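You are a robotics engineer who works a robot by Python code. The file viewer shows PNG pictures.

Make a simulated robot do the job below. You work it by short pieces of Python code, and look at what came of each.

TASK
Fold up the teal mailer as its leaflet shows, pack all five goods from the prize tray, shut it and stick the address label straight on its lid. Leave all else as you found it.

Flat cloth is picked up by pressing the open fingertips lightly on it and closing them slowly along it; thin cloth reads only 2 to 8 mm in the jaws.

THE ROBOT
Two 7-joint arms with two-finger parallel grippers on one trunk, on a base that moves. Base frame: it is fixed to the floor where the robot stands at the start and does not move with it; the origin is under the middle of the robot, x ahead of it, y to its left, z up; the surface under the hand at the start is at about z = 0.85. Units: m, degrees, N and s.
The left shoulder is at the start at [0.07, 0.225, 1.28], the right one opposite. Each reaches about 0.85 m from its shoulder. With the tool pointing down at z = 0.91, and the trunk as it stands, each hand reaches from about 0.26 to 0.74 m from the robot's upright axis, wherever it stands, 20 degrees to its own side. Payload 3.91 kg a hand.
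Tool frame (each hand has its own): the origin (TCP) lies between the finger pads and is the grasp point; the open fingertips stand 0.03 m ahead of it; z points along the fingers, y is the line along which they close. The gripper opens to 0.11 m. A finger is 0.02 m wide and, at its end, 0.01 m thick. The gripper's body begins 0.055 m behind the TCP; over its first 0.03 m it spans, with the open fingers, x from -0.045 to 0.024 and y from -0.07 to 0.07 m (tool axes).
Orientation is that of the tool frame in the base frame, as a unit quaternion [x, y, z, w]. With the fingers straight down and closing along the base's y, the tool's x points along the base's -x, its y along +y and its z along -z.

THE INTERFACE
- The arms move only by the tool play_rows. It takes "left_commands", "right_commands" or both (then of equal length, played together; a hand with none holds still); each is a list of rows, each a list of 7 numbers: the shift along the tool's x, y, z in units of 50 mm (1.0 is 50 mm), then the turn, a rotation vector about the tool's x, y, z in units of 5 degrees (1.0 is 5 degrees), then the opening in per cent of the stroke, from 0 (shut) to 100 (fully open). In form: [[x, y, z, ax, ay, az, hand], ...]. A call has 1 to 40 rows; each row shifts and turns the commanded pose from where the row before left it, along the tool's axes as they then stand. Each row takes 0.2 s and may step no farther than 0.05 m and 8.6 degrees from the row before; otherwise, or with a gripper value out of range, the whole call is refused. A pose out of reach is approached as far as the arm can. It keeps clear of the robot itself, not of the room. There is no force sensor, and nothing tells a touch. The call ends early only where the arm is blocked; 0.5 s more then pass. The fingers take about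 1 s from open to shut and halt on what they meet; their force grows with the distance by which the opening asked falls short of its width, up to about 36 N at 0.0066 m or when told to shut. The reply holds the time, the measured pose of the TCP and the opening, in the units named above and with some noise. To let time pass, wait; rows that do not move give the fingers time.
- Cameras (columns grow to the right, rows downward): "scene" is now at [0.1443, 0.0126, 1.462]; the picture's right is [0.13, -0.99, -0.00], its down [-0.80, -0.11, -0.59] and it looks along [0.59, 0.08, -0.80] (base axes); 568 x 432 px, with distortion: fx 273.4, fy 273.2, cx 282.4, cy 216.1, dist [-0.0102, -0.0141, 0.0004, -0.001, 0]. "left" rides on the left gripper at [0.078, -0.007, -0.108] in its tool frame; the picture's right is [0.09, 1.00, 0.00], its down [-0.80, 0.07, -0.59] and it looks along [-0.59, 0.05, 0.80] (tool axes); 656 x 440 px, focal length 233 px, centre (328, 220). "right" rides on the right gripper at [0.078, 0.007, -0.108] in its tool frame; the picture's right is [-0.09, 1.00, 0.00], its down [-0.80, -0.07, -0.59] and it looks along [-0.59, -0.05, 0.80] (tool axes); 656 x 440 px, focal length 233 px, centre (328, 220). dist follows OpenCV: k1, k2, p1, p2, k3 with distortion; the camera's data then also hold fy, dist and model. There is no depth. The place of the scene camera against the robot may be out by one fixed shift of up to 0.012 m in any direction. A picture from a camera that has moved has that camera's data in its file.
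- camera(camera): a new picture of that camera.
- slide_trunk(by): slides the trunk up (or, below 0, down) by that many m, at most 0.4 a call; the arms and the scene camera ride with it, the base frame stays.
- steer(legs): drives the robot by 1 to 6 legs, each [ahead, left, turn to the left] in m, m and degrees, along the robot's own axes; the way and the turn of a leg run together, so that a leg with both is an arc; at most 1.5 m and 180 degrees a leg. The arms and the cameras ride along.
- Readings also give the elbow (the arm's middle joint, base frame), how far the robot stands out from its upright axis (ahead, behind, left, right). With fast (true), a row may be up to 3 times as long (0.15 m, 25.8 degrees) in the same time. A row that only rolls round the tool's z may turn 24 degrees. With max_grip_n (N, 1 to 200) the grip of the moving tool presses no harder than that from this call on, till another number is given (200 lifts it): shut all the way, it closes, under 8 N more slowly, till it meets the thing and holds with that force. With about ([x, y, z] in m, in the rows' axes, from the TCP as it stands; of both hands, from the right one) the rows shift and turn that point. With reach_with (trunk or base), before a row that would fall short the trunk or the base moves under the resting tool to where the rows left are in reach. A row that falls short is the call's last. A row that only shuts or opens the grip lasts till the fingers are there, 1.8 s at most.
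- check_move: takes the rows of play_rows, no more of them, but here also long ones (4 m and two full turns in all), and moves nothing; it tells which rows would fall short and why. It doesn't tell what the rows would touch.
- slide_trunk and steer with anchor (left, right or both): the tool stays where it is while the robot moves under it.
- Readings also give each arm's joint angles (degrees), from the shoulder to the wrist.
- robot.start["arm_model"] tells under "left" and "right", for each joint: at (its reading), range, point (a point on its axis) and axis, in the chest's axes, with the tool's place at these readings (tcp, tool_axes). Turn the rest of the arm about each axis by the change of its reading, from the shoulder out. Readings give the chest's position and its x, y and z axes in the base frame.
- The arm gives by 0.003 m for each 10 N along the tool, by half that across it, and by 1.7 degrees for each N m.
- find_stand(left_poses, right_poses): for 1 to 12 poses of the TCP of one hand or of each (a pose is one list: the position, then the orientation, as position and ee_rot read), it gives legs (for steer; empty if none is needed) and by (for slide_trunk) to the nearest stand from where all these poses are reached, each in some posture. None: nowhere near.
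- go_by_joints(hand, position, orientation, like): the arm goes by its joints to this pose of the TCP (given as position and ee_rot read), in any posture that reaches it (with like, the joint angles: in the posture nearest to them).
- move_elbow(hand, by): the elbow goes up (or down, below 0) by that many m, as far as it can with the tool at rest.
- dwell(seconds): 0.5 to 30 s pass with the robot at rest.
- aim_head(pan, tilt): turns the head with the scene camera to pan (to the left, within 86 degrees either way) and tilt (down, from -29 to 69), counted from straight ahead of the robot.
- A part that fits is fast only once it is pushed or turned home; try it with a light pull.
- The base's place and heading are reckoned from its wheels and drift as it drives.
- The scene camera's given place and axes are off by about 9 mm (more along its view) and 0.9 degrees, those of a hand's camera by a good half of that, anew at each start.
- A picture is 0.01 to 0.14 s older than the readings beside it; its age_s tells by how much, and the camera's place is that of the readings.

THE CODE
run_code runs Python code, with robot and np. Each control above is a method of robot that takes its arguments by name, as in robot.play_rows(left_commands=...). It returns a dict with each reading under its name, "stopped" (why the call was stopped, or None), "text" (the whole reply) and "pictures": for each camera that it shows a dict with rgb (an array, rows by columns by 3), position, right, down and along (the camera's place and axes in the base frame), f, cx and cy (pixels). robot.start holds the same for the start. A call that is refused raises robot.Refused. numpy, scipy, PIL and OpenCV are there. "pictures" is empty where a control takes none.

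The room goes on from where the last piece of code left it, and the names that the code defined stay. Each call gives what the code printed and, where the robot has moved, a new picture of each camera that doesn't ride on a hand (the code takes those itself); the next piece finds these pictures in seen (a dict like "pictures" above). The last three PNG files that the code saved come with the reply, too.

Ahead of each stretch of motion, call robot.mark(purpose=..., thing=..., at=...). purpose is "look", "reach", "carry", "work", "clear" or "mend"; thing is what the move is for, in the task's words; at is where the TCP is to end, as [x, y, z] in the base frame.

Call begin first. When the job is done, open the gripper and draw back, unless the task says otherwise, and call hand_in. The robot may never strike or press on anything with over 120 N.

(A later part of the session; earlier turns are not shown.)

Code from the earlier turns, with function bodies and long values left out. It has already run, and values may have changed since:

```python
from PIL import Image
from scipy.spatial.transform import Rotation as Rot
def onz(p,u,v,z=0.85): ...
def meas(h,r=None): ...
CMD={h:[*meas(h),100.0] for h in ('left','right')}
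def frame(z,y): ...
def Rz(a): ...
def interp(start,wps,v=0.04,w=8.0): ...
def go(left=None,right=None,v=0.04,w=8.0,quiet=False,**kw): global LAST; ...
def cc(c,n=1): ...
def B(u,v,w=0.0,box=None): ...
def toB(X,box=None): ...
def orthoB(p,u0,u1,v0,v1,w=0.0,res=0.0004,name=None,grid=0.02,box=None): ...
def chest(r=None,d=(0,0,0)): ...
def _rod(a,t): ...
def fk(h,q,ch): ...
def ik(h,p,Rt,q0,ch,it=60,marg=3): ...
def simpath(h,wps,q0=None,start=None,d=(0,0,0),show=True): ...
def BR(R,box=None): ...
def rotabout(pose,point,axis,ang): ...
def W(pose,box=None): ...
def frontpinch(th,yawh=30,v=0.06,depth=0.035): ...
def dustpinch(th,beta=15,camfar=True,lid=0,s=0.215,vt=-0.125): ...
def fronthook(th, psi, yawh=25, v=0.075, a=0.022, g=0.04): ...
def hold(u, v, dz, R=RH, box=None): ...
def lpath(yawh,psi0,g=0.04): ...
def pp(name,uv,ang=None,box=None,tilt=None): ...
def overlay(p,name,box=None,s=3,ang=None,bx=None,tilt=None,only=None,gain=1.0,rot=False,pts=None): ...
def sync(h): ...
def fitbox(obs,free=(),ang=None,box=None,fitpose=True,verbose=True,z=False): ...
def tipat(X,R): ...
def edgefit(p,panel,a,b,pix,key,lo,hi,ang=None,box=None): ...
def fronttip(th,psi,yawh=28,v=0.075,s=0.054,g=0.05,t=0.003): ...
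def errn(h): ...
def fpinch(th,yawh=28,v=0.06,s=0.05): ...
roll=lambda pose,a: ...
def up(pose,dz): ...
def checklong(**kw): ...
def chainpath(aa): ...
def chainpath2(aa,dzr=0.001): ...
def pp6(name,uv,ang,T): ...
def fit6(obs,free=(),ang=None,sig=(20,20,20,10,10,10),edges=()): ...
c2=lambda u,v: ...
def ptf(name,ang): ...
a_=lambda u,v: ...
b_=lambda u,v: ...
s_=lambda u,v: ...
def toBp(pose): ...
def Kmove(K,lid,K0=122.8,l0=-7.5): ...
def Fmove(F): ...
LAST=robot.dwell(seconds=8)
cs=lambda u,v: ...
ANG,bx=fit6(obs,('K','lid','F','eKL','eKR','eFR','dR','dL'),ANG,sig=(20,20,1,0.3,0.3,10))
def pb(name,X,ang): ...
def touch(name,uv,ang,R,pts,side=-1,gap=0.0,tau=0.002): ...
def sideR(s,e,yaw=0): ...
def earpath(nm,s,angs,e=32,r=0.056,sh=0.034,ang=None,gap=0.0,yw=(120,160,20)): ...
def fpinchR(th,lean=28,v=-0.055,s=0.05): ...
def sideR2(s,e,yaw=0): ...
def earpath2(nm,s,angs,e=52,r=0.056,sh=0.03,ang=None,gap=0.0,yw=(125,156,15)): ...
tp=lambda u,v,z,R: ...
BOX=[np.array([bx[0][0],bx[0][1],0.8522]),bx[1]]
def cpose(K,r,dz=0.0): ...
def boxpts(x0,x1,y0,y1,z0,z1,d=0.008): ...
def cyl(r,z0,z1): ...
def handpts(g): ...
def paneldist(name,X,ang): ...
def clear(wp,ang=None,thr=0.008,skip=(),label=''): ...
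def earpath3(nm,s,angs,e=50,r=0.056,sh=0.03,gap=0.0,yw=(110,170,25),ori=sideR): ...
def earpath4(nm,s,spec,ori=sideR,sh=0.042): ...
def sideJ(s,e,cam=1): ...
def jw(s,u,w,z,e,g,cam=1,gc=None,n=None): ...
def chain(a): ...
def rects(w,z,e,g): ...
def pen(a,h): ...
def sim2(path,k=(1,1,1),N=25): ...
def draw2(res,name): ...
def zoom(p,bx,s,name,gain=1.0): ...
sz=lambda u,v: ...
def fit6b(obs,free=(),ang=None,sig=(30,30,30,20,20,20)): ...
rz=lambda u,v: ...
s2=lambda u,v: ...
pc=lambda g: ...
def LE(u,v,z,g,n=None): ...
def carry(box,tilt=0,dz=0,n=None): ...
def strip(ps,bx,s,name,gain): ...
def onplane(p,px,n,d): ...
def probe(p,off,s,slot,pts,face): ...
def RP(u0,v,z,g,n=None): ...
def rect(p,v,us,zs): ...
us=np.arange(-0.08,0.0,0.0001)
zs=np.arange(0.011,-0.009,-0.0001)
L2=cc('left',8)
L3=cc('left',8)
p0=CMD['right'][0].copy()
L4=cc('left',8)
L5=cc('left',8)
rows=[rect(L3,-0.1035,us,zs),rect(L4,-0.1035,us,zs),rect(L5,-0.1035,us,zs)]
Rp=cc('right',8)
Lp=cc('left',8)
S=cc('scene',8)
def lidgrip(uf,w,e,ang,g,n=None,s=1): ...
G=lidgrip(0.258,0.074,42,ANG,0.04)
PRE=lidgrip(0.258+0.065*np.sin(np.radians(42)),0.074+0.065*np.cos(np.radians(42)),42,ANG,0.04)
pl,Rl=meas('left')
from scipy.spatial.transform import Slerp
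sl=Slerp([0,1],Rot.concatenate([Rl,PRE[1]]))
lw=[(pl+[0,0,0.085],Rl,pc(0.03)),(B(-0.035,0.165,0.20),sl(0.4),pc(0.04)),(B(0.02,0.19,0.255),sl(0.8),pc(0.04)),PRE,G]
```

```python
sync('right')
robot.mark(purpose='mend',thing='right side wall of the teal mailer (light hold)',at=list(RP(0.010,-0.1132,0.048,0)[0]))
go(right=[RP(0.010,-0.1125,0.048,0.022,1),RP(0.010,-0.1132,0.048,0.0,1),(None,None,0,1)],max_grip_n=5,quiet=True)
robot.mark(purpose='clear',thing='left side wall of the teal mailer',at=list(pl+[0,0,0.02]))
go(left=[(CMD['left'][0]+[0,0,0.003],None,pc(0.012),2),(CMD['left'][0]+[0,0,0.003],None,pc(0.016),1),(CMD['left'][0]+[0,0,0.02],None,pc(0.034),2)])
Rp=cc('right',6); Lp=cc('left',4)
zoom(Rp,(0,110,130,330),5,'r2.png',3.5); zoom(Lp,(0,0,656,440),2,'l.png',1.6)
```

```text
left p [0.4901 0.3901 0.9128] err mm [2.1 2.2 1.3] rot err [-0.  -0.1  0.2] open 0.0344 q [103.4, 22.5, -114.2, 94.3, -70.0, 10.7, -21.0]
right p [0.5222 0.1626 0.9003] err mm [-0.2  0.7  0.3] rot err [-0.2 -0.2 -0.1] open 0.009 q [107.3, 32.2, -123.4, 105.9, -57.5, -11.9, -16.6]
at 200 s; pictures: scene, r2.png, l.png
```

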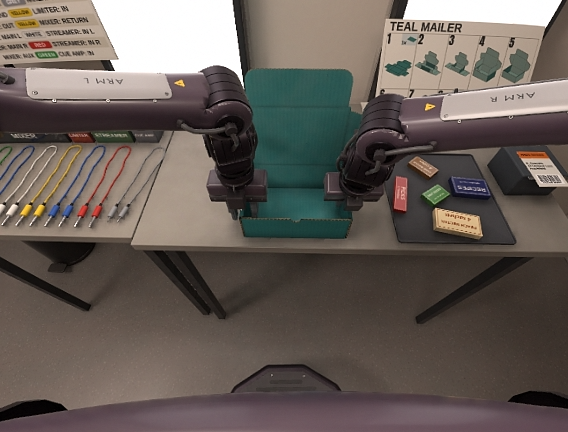

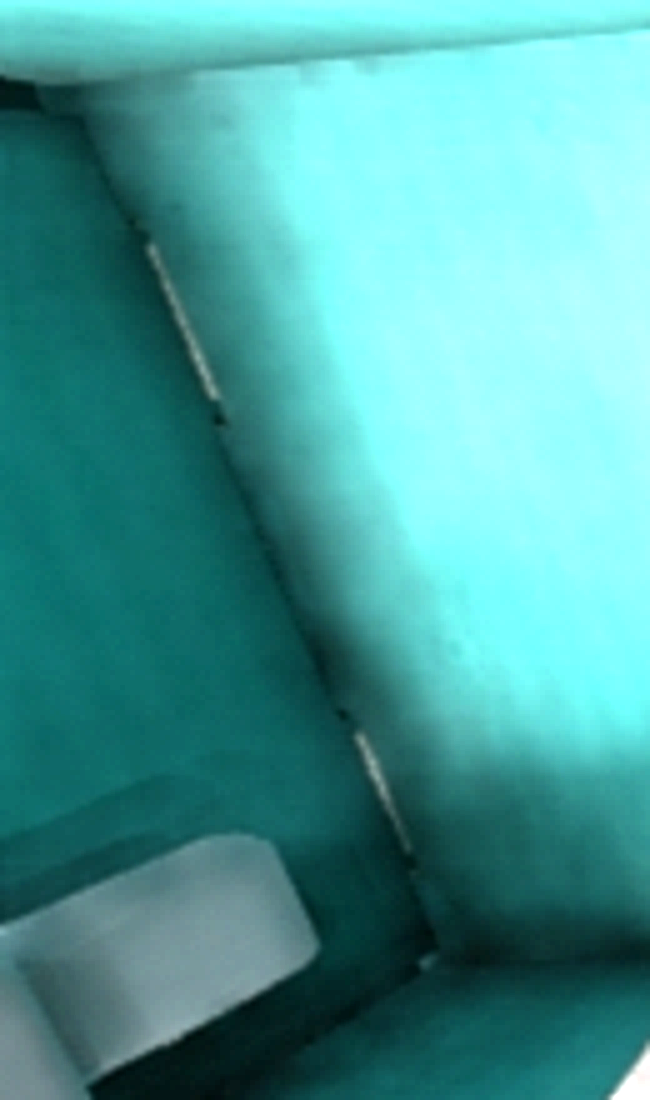

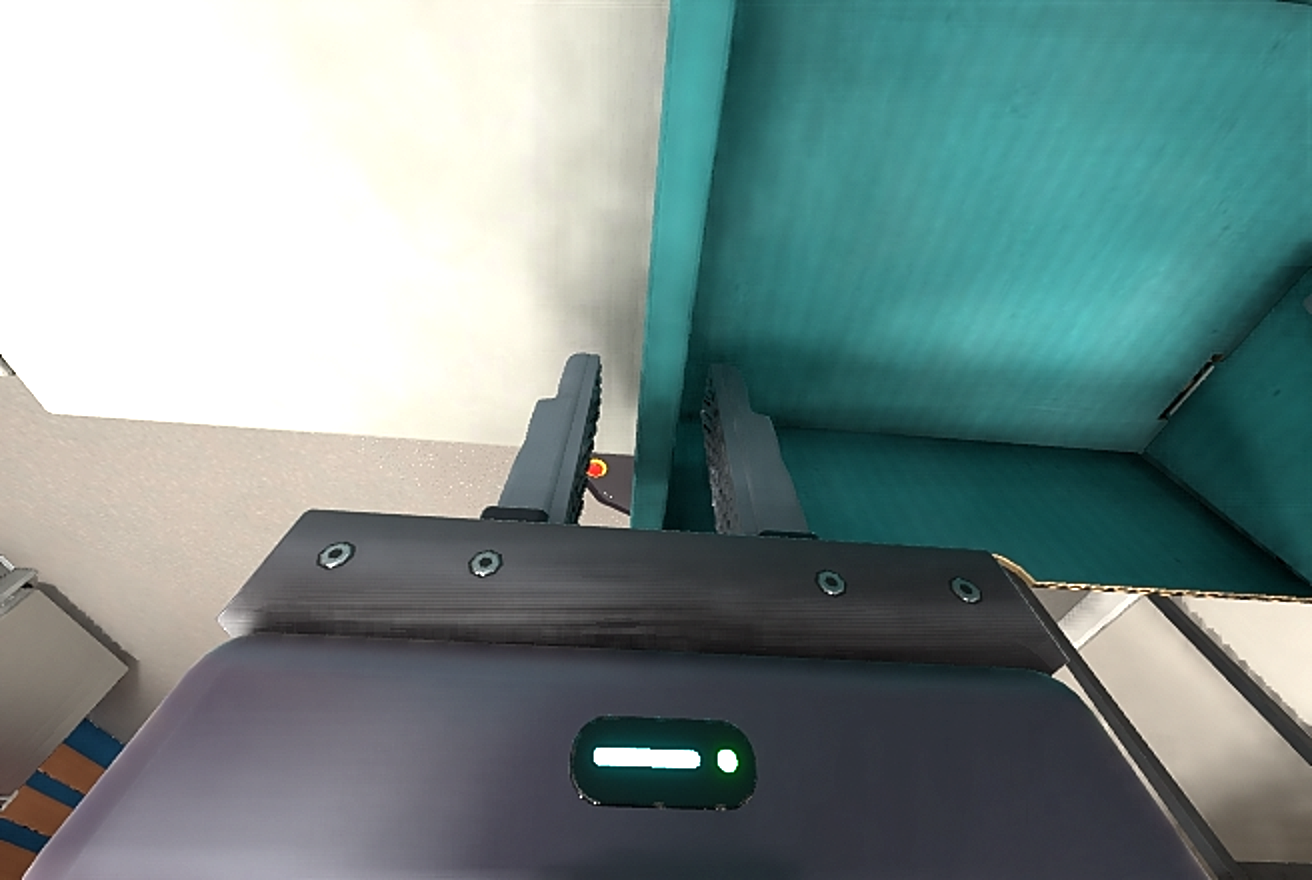

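```python
sync('left'); pl,Rl=meas('left')
lw=[(pl+[0,0,0.067],Rl,pc(0.034),2),(B(-0.035,0.165,0.20),sl(0.4),pc(0.04)),(B(0.02,0.19,0.25),sl(0.8),pc(0.04)),PRE]
robot.mark(purpose='mend',thing='lid of the teal mailer (to bring the back wall upright)',at=list(G[0]))
go(left=lw,w=8.5)
Lp=cc('left',3); S=cc('scene',3)
overlay(Lp,'l.png',s=2,gain=1.3,only=['lid','tuck','dL','dR','K']); overlay(S,'s2.png',s=5,bx=(170,45,400,250),gain=1.5,only=['lid','tuck','dL','dR','F','K'])
```

```text
left p [0.636  0.4119 1.0975] err mm [ 0.9 -4.8  0.4] rot err [ 0.1  0.1 -0.2] open 0.04 q [105.4, 23.0, -108.8, 46.7, -68.4, 64.9, 38.5]
right p [0.5247 0.1632 0.8995] err mm [ 2.3  1.3 -0.5] rot err [-0.2 -0.2 -0.1] open 0.009 q [107.2, 32.2, -123.5, 105.9, -57.3, -12.0, -16.7]
at 204 s; pictures: scene, l.png, s2.png
```

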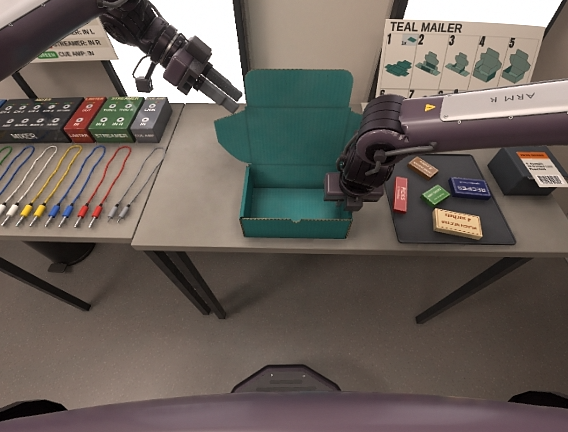

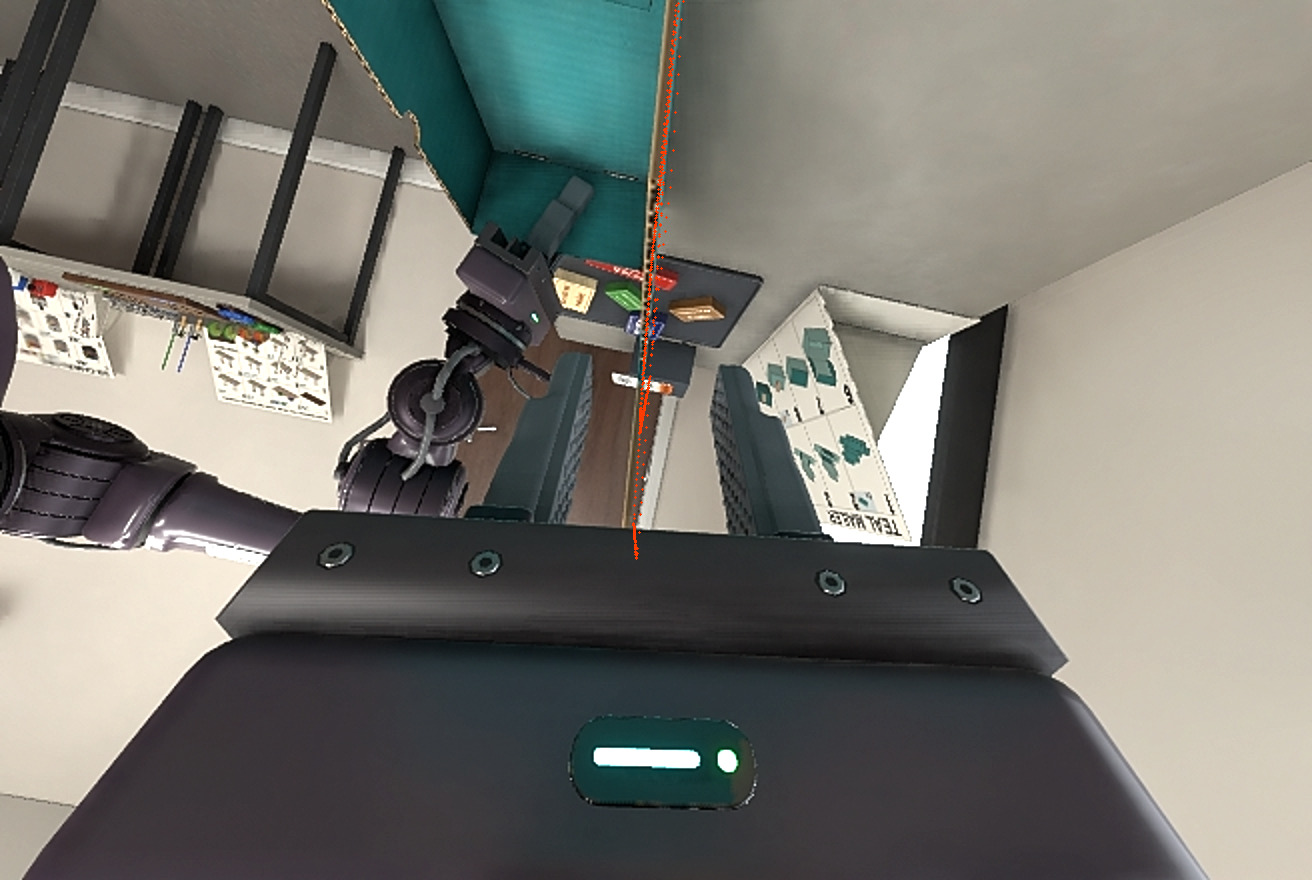

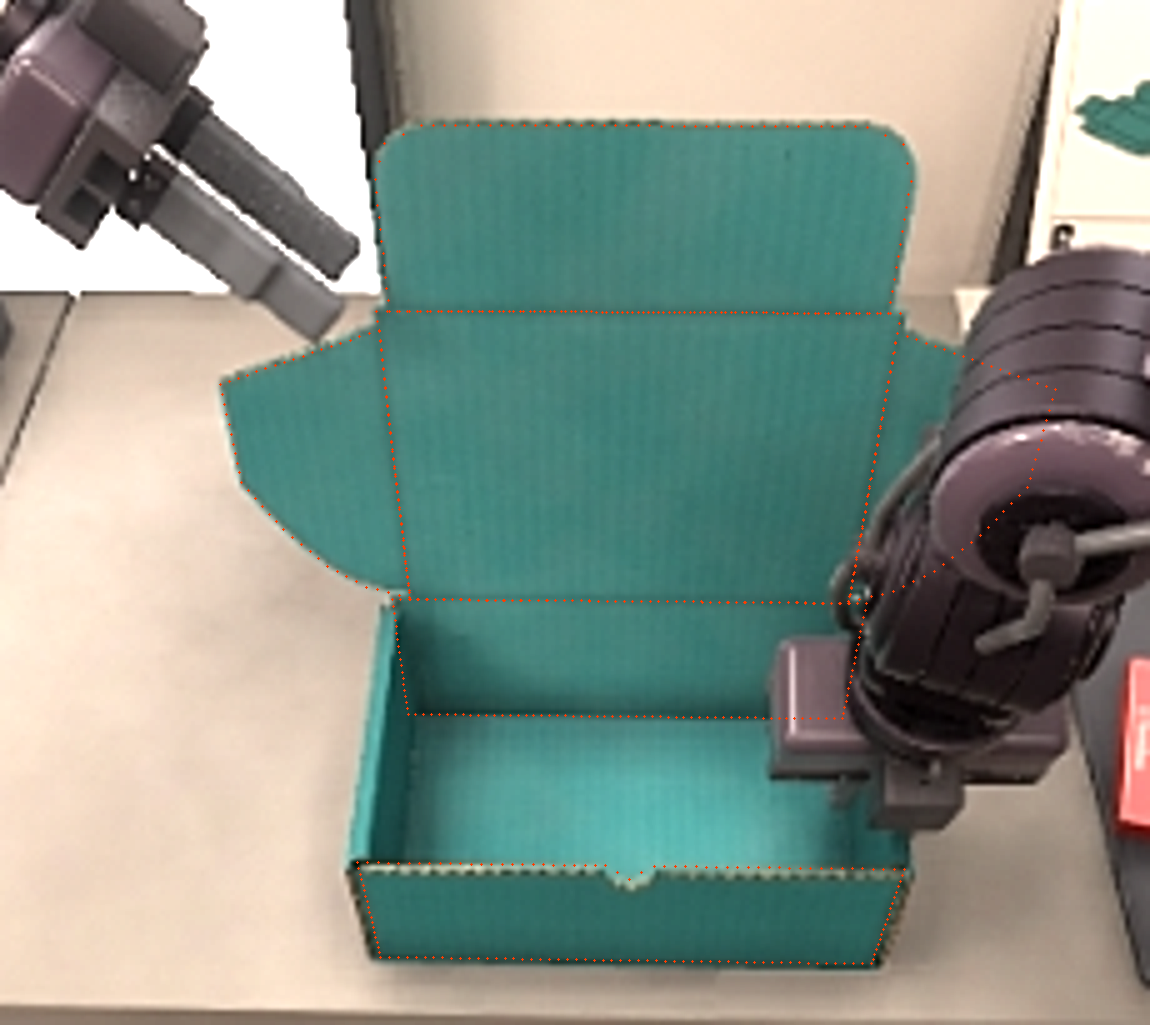

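```python
sync('left')
G=lidgrip(0.259,0.076,42,ANG,0.04); G=(G[0]+Rz(BOX[1]).apply([-0.0012,0,0]),G[1],pc(0.025),3)
robot.mark(purpose='mend',thing='back wall of the teal mailer (bring upright by the lid)',at=list(G[0]))
go(left=[G,(None,None,0,1)],max_grip_n=25,quiet=True); print(errn('left'),LAST['left_opening'])
hk=B(0.074,0,-0.0014); av=Rz(BOX[1]).apply([0,1,0])
G2=rotabout((CMD['left'][0],CMD['left'][1]),hk,av,-6.0)
go(left=[(*G2,0,4)])
Rp=cc('right',6); Lp=cc('left',4); S=cc('scene',3)
for nm,q in dict(Ktop=(637,80)).items(): pass
A=dict(ANG); A.update(K=91)
overlay(Rp,'r.png',s=2,gain=1.6,ang=A,only=['base','K','F','sR','oR']); zoom(Rp,(280,20,360,100),12,'r2.png',1.8); overlay(S,'s2.png',s=5,bx=(170,45,400,250),gain=1.5,ang=A,only=['lid','tuck','dL','dR','F','K'])
```

```text
[-1.3  4.1 -1.9] 0.0025
left p [0.6053 0.3765 1.0562] err mm [0.1 5.1 0. ] rot err [ 0.3 -0.3  1. ] open 0.0028 q [94.2, 34.9, -90.0, 70.0, -61.4, 40.3, 46.9]
right p [0.5222 0.1636 0.9014] err mm [-0.2  1.7  1.4] rot err [ 0.3 -0.2  0.3] open 0.0093 q [107.3, 32.7, -123.5, 106.3, -56.9, -12.1, -17.2]
at 208 s; pictures: scene, r.png, r2.png, s2.png
```

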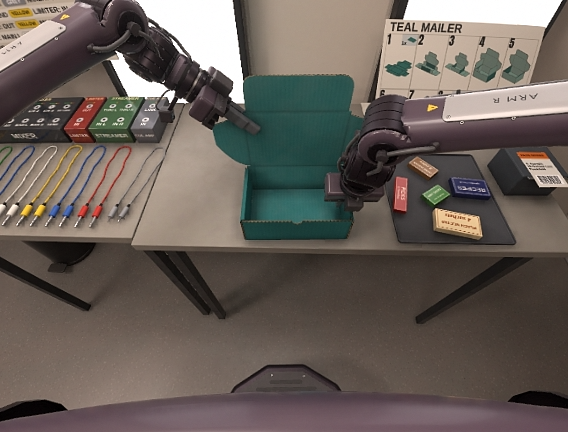

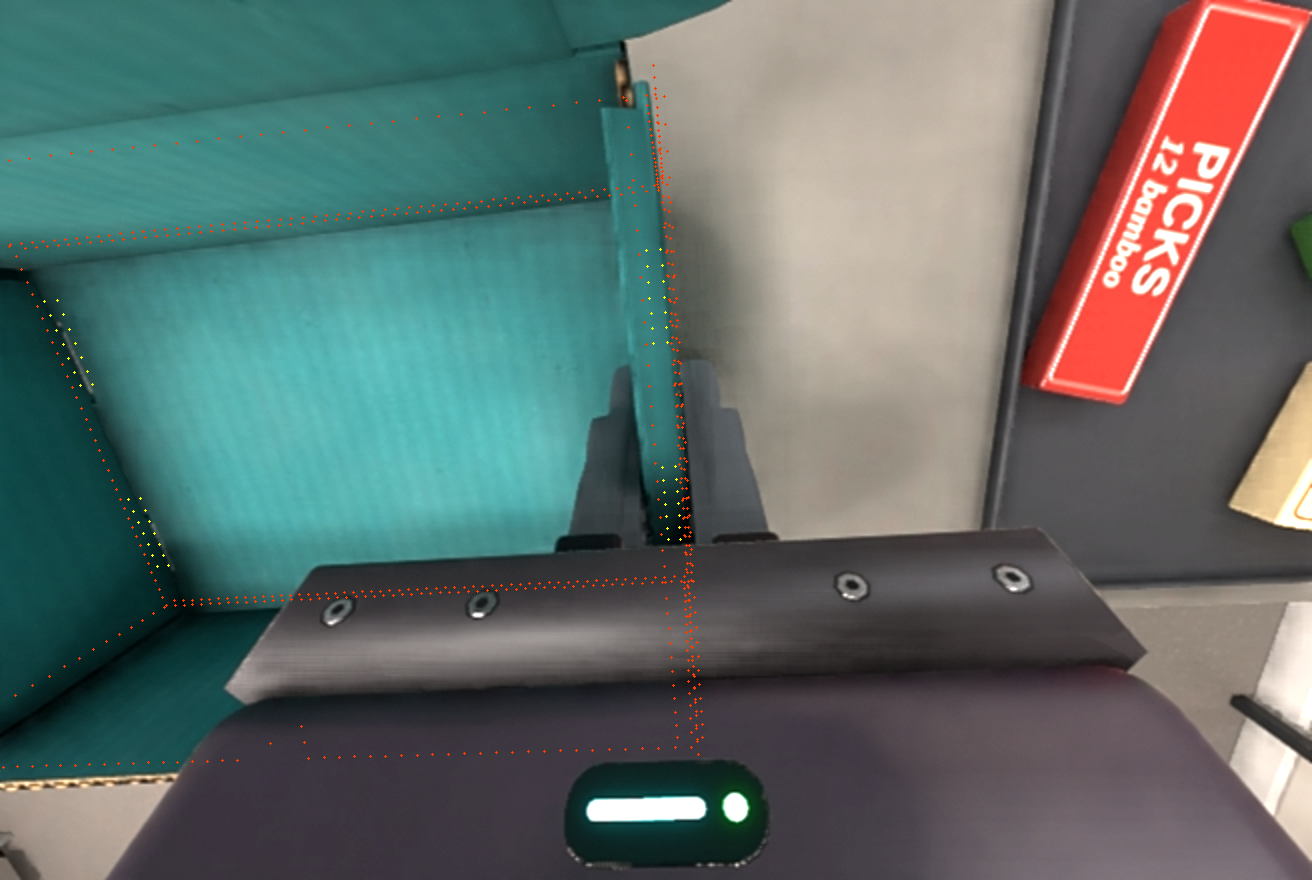

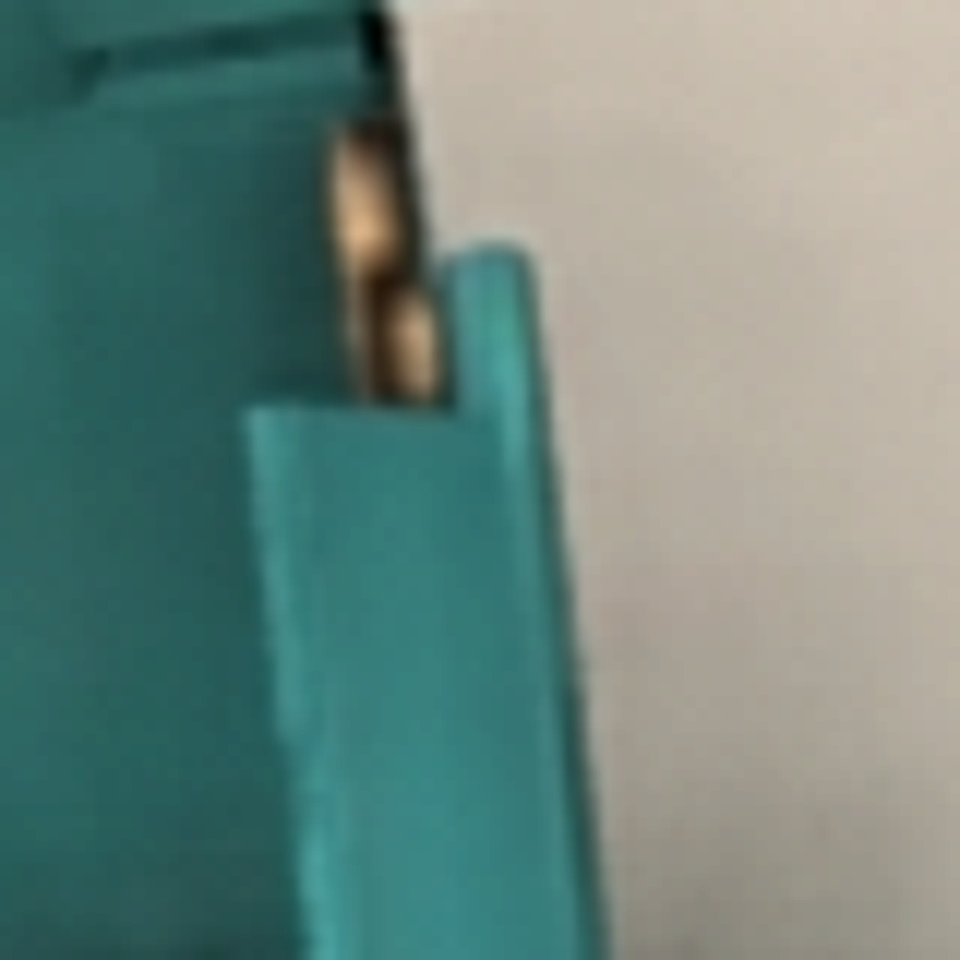

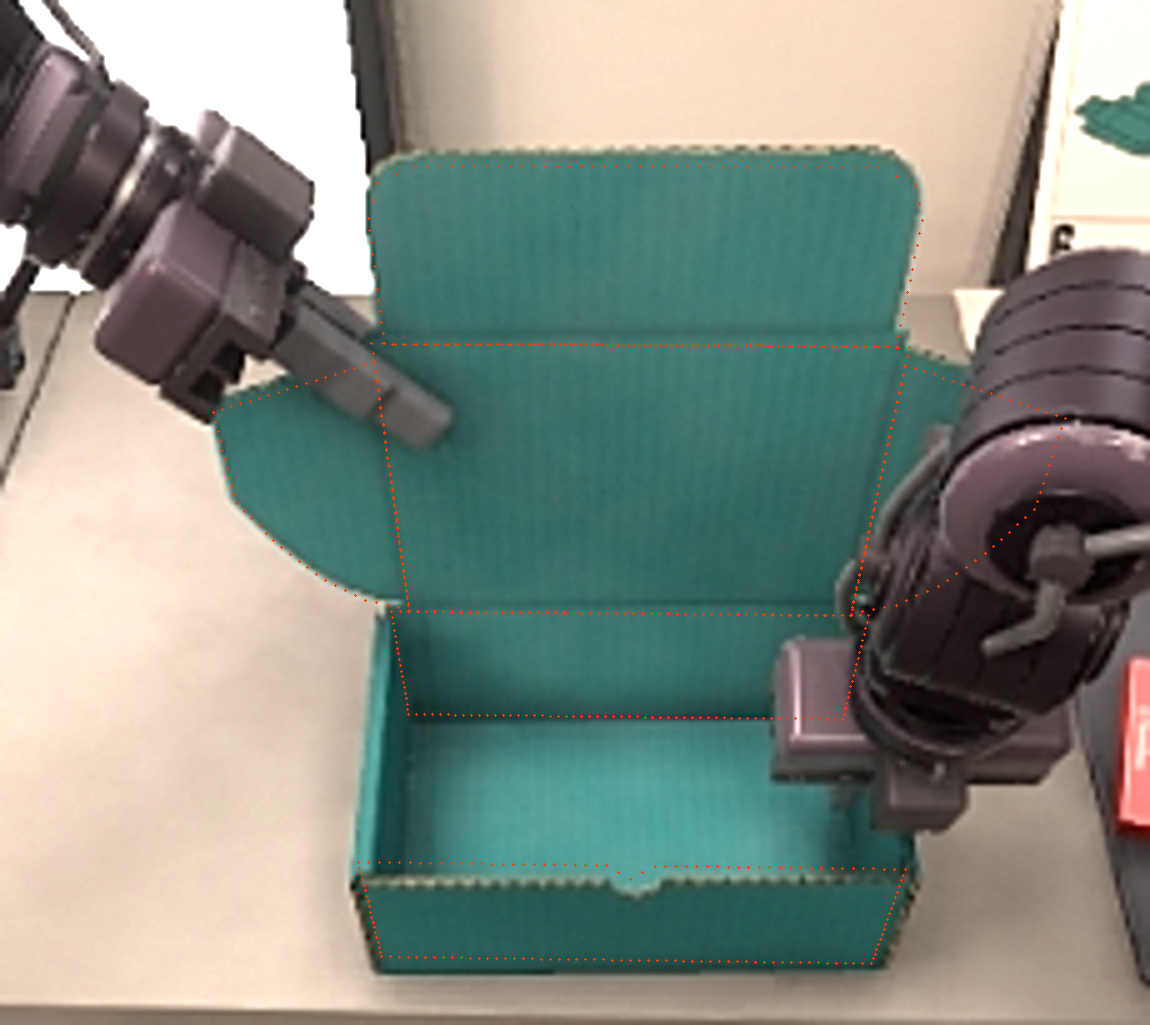

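```python
pL=CMD['left'][0].copy(); uu=Rz(BOX[1]).apply([1,0,0])
go(left=[(pL+[0,0,-0.004],None,0,1),(None,None,0,2),(pL+[0,0,-0.004]-0.003*uu,None,0,2)],right=[(None,None,0,1),(None,None,pc(0.0122),1),(None,None,None,3)])
Rp=cc('right',6); S=cc('scene',3)
overlay(Rp,'r.png',s=2,gain=1.6,ang=A,only=['base','K','F','sR','oR']); zoom(Rp,(280,10,360,90),12,'r2.png',1.8); overlay(S,'s2.png',s=5,bx=(170,45,400,250),gain=1.5,ang=A,only=['lid','tuck','dL','dR','F','K'])
```

```text
left p [0.6017 0.3734 1.0536] err mm [-0.5  1.9  1.4] rot err [ 0.1 -0.2  0.5] open 0.0025 q [93.8, 35.1, -89.8, 70.6, -61.3, 40.4, 46.8]
right p [0.5233 0.1633 0.9005] err mm [0.9 1.4 0.5] rot err [ 0.2  0.1 -0.1] open 0.0124 q [107.2, 32.5, -123.4, 105.9, -57.2, -11.8, -17.0]
at 209 s; pictures: scene, r.png, r2.png, s2.png
```

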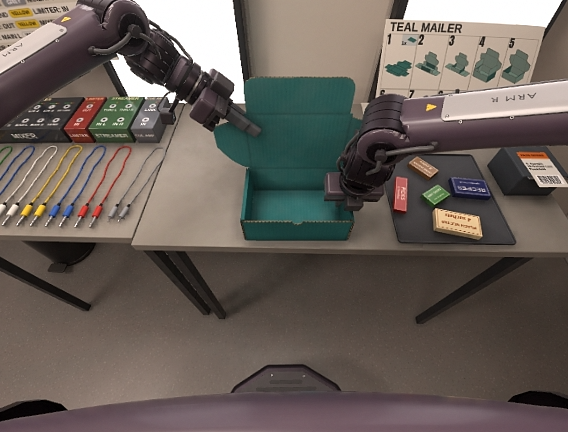

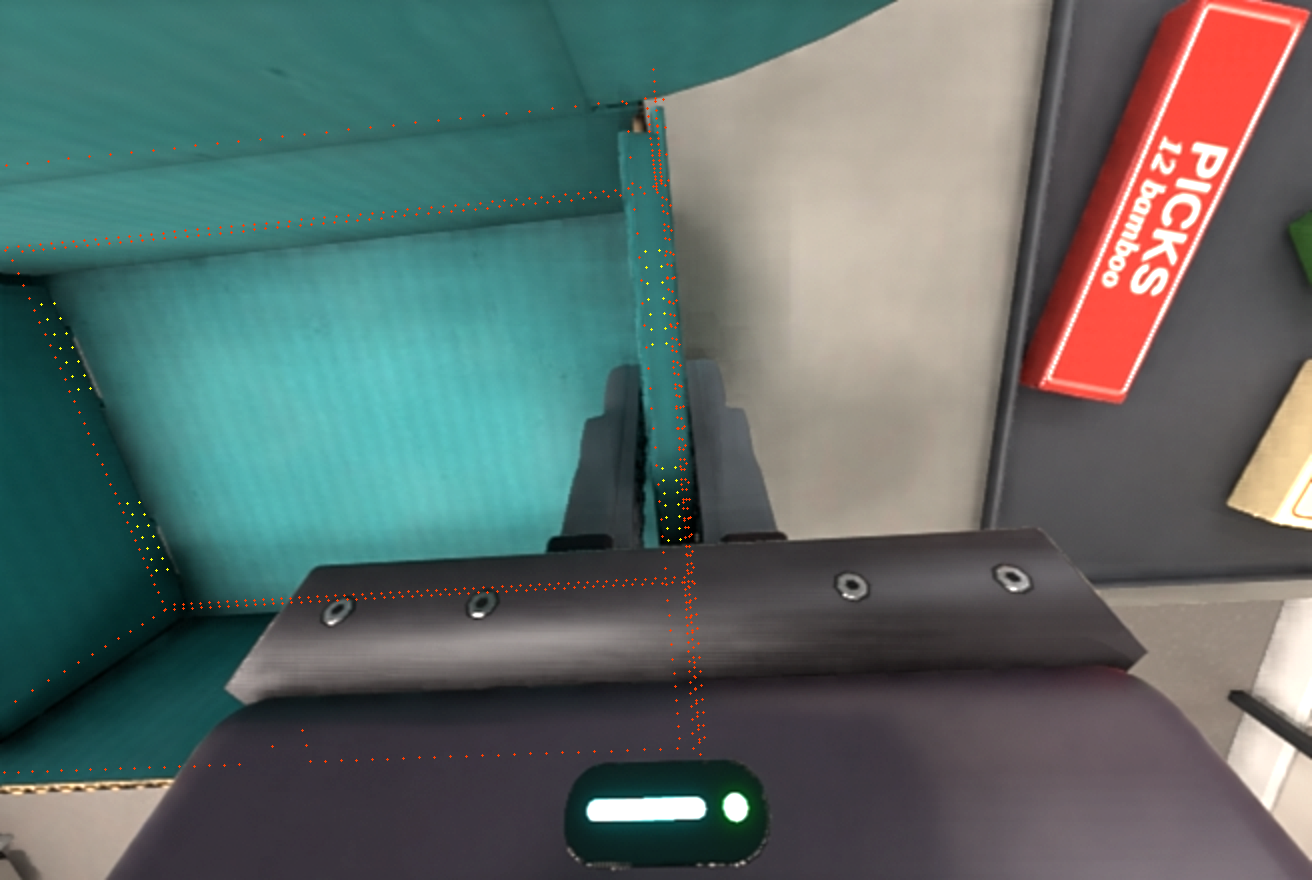

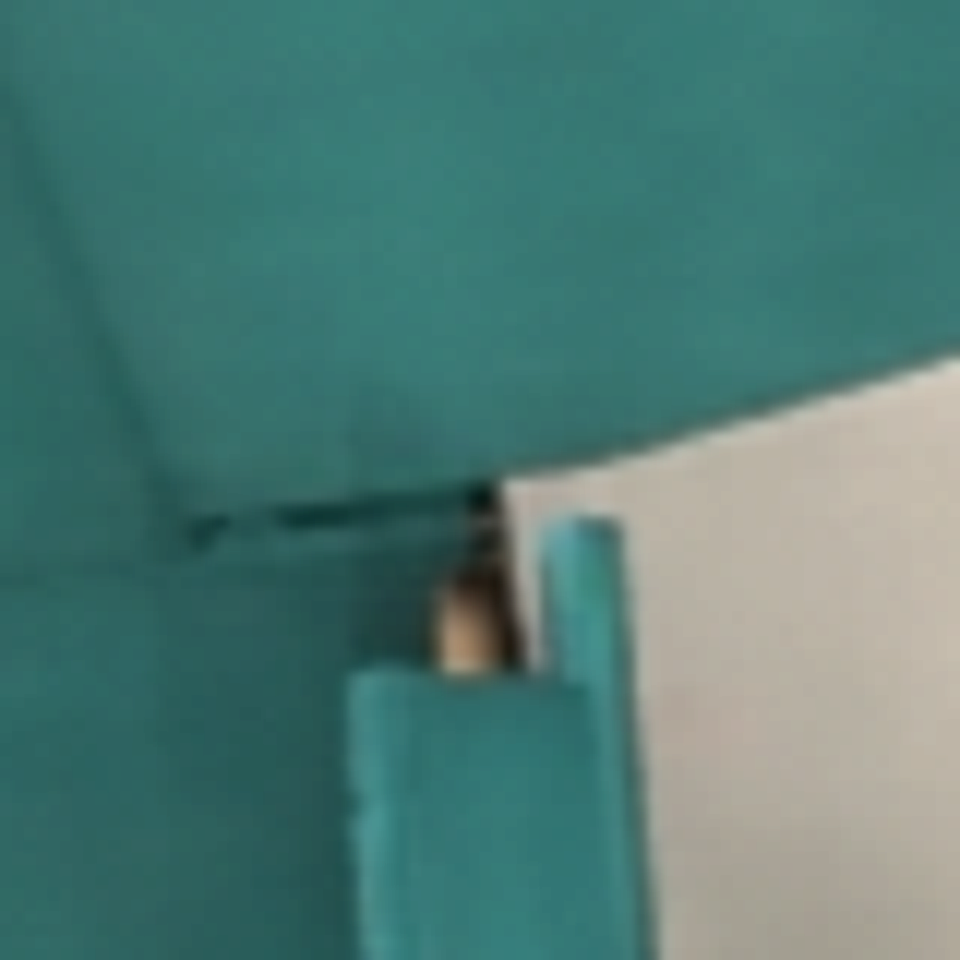

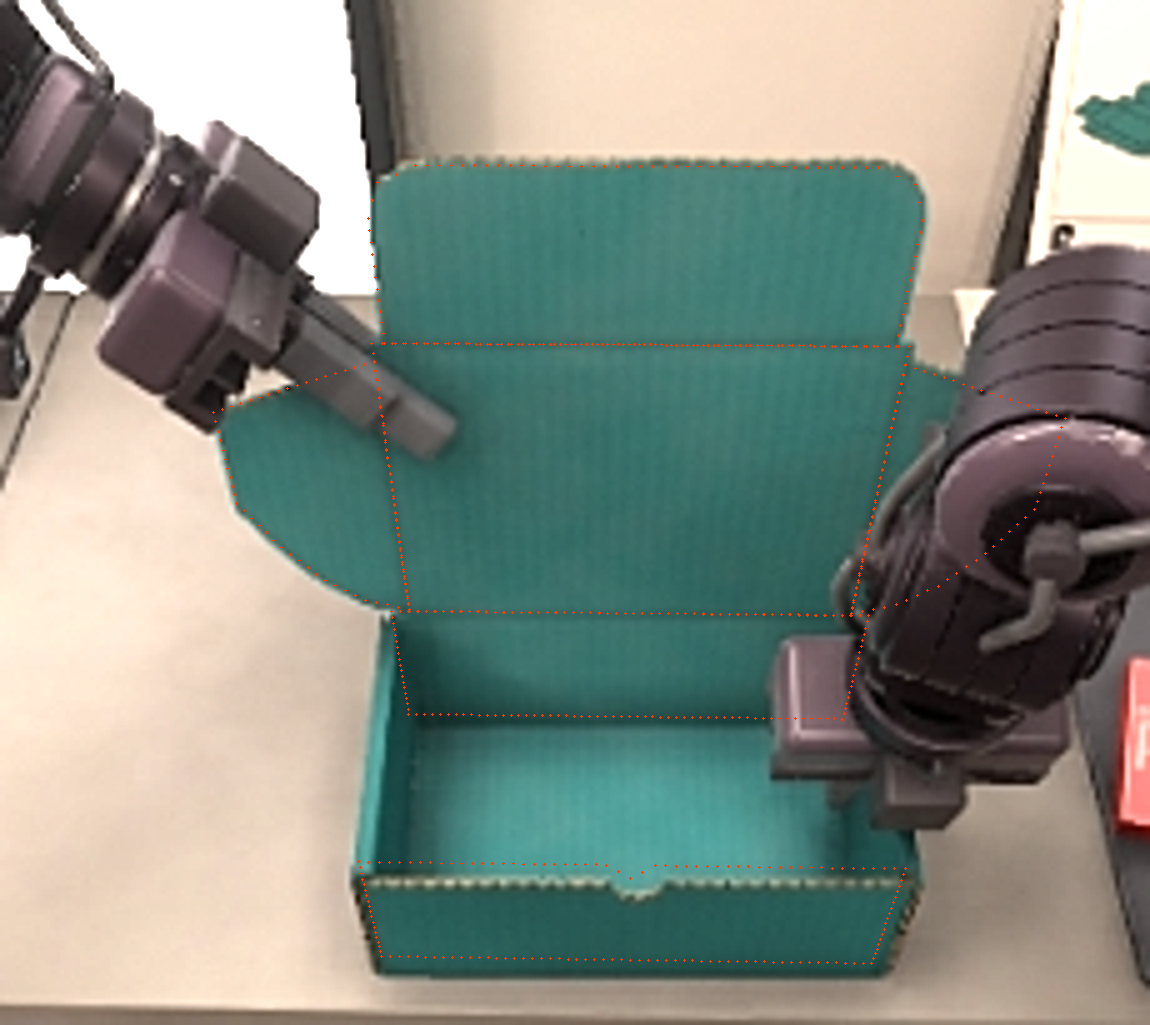

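```python
Rp=cc('right',10); Lp=cc('left',10)
zoom(Rp,(0,120,120,330),5,'r2.png',3.2); zoom(Lp,(220,30,340,130),10,'l2.png',2.0); zoom(Rp,(270,30,390,280),4,'r3.png',2.0)
```

```text
at 209 s; pictures: r2.png, l2.png, r3.png
```

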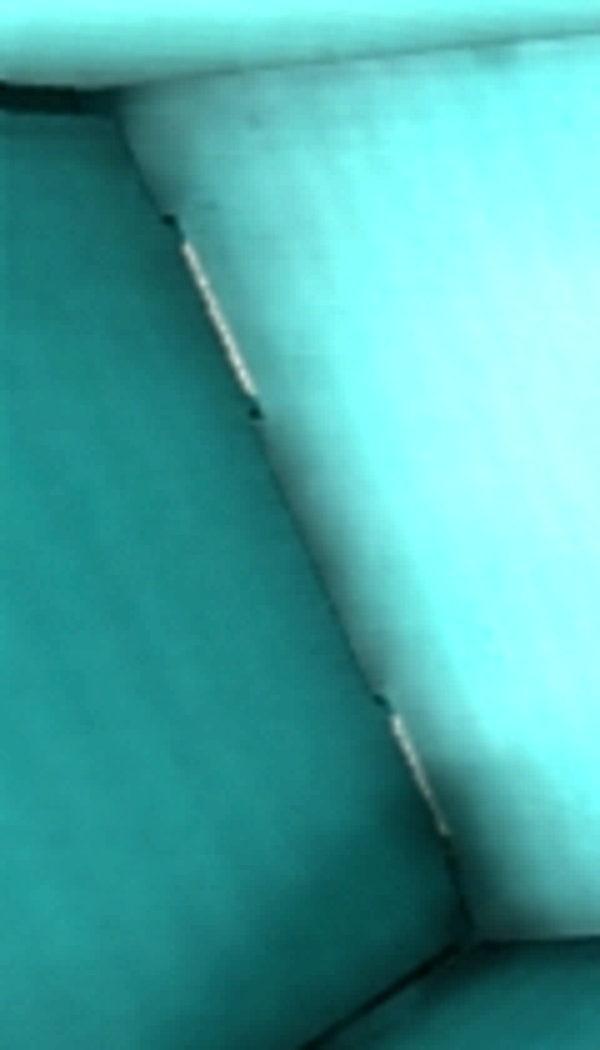

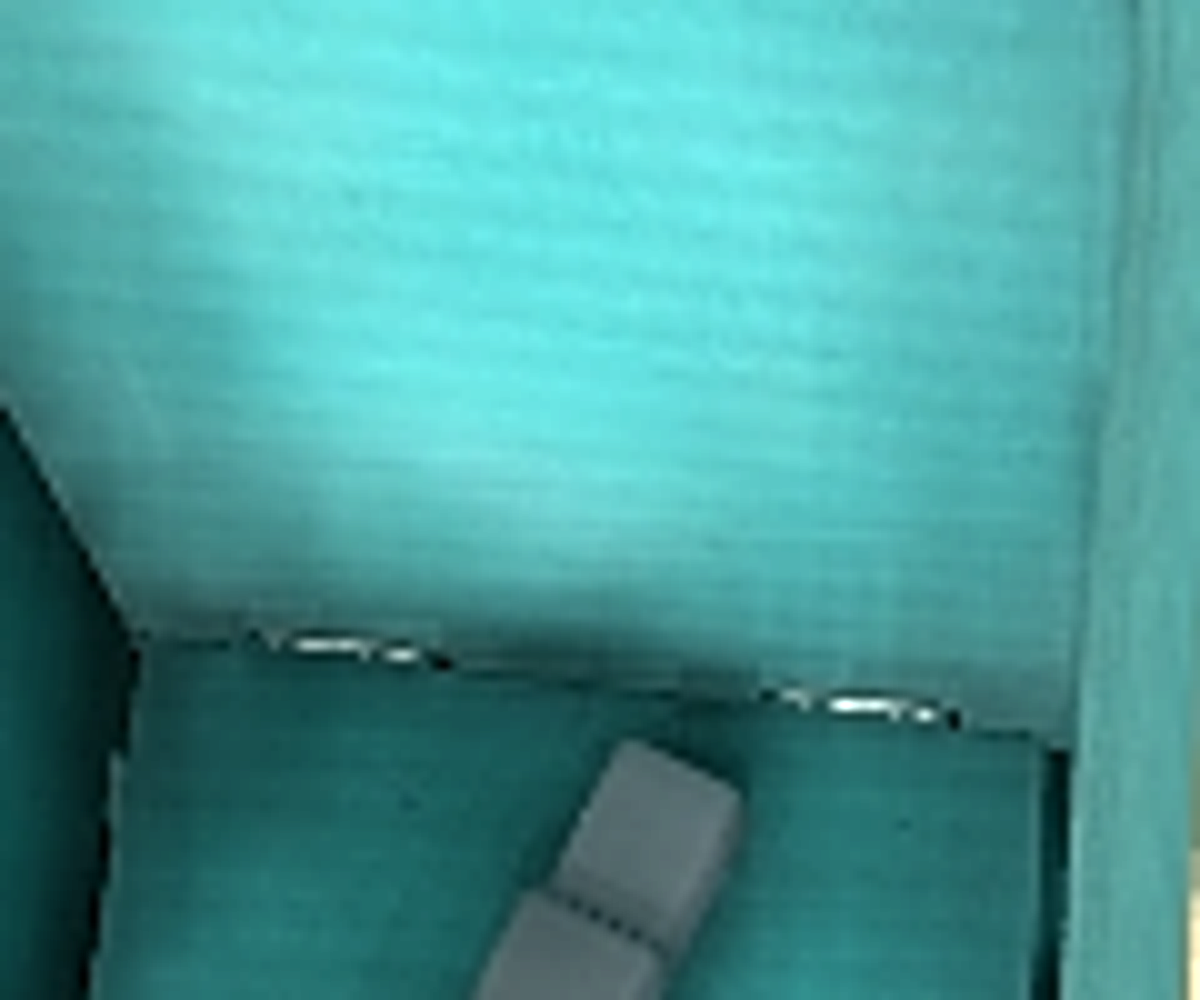

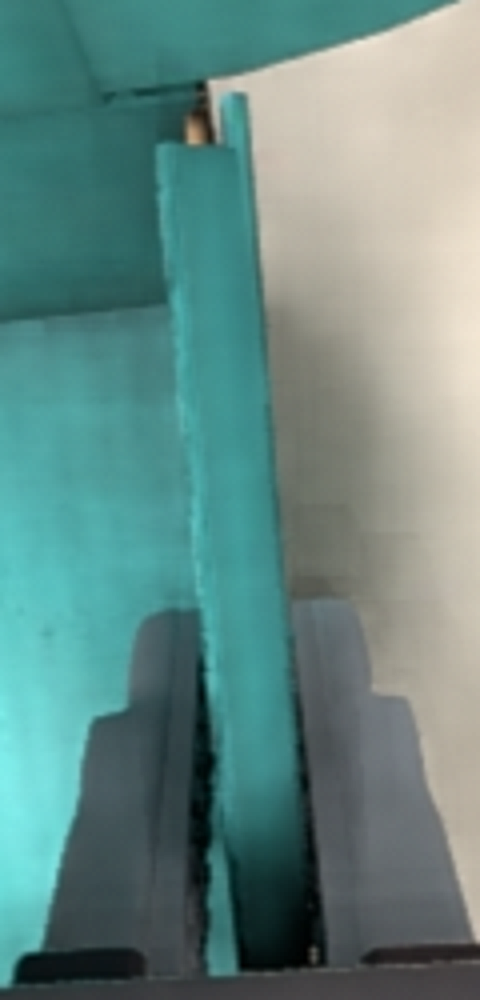

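```python
sync('right'); p0=CMD['right'][0].copy(); z0=toB(p0)[2]; print(z0)
robot.mark(purpose='work',thing='right inner panel of the teal mailer (press tabs into slots)',at=list(p0+[0,0,0.036-z0]))
go(right=[(None,None,pc(0.0104),1),(None,None,None,2)],quiet=True); print(LAST['right_opening'])
L2=cc('left',8)
go(right=[(p0+[0,0,0.0295-z0],None,None,3)]); print(toB(meas('right')[0]))
L3=cc('left',8); R3=cc('right',6)
strip([Lp,L2,L3],(235,80,335,120),5,'l2.png',2.0); strip([Rp,R3],(290,30,350,90),12,'r2.png',1.8)
```

```text
0.04849999999999999
0.0094
left p [0.6004 0.373  1.0528] err mm [-1.8  1.5  0.6] rot err [-0.1 -0.3  0.3] open 0.0025 q [93.8, 34.8, -90.1, 70.0, -61.4, 40.8, 46.4]
right p [0.5229 0.1613 0.8893] err mm [-0.4 -2.   7.8] rot err [-0.2  1.   0.2] open 0.0092 q [105.4, 31.8, -123.6, 103.9, -56.6, -11.3, -18.2]
[-0.0001 -0.1138  0.0373]
at 213 s; pictures: scene, l2.png, r2.png
```

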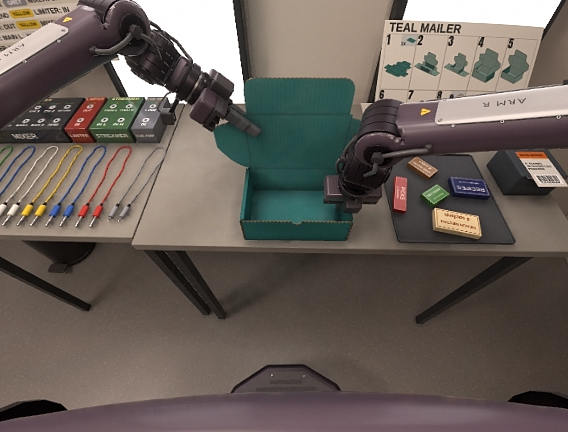

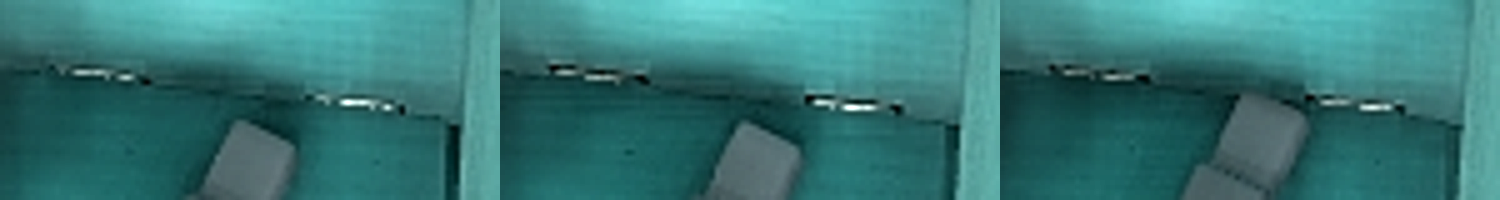

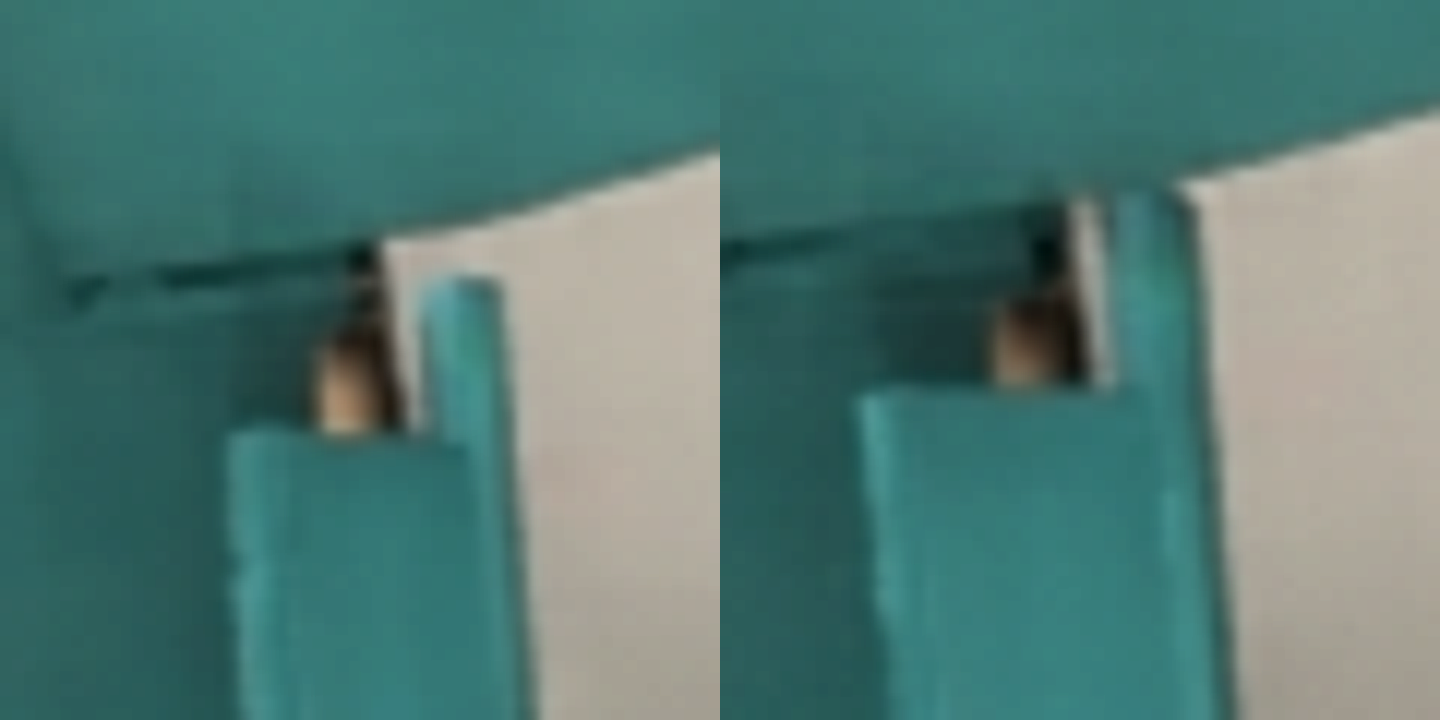

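```python
p0=CMD['right'][0].copy()
go(right=[(None,None,pc(0.0125),1),(None,None,pc(0.016),1),(None,None,pc(0.022),1)],quiet=True); print(toB(meas('right')[0]),errn('right'))
L4=cc('left',8); R4=cc('right',6)
go(right=[(p0+[0,0,0.013],None,None,4)])
L5=cc('left',8); R5=cc('right',6)
strip([L3,L4,L5],(235,80,335,120),5,'l2.png',2.0); strip([R3,R4,R5],(280,20,380,280),4,'r2.png',1.8)
```

```text
[-0.0003 -0.1117  0.0363] [-0.5  0.1  6.8]
left p [0.6012 0.3735 1.0533] err mm [-1.   2.   1.1] rot err [0.1 0.  0.3] open 0.0025 q [93.9, 34.9, -90.0, 70.3, -61.5, 40.8, 46.5]
right p [0.5223 0.1627 0.897 ] err mm [-1.  -0.6  2.5] rot err [-0.5 -0.2 -0.1] open 0.0215 q [106.3, 32.4, -123.2, 105.7, -57.2, -12.7, -17.1]
at 215 s; pictures: scene, l2.png, r2.png
```

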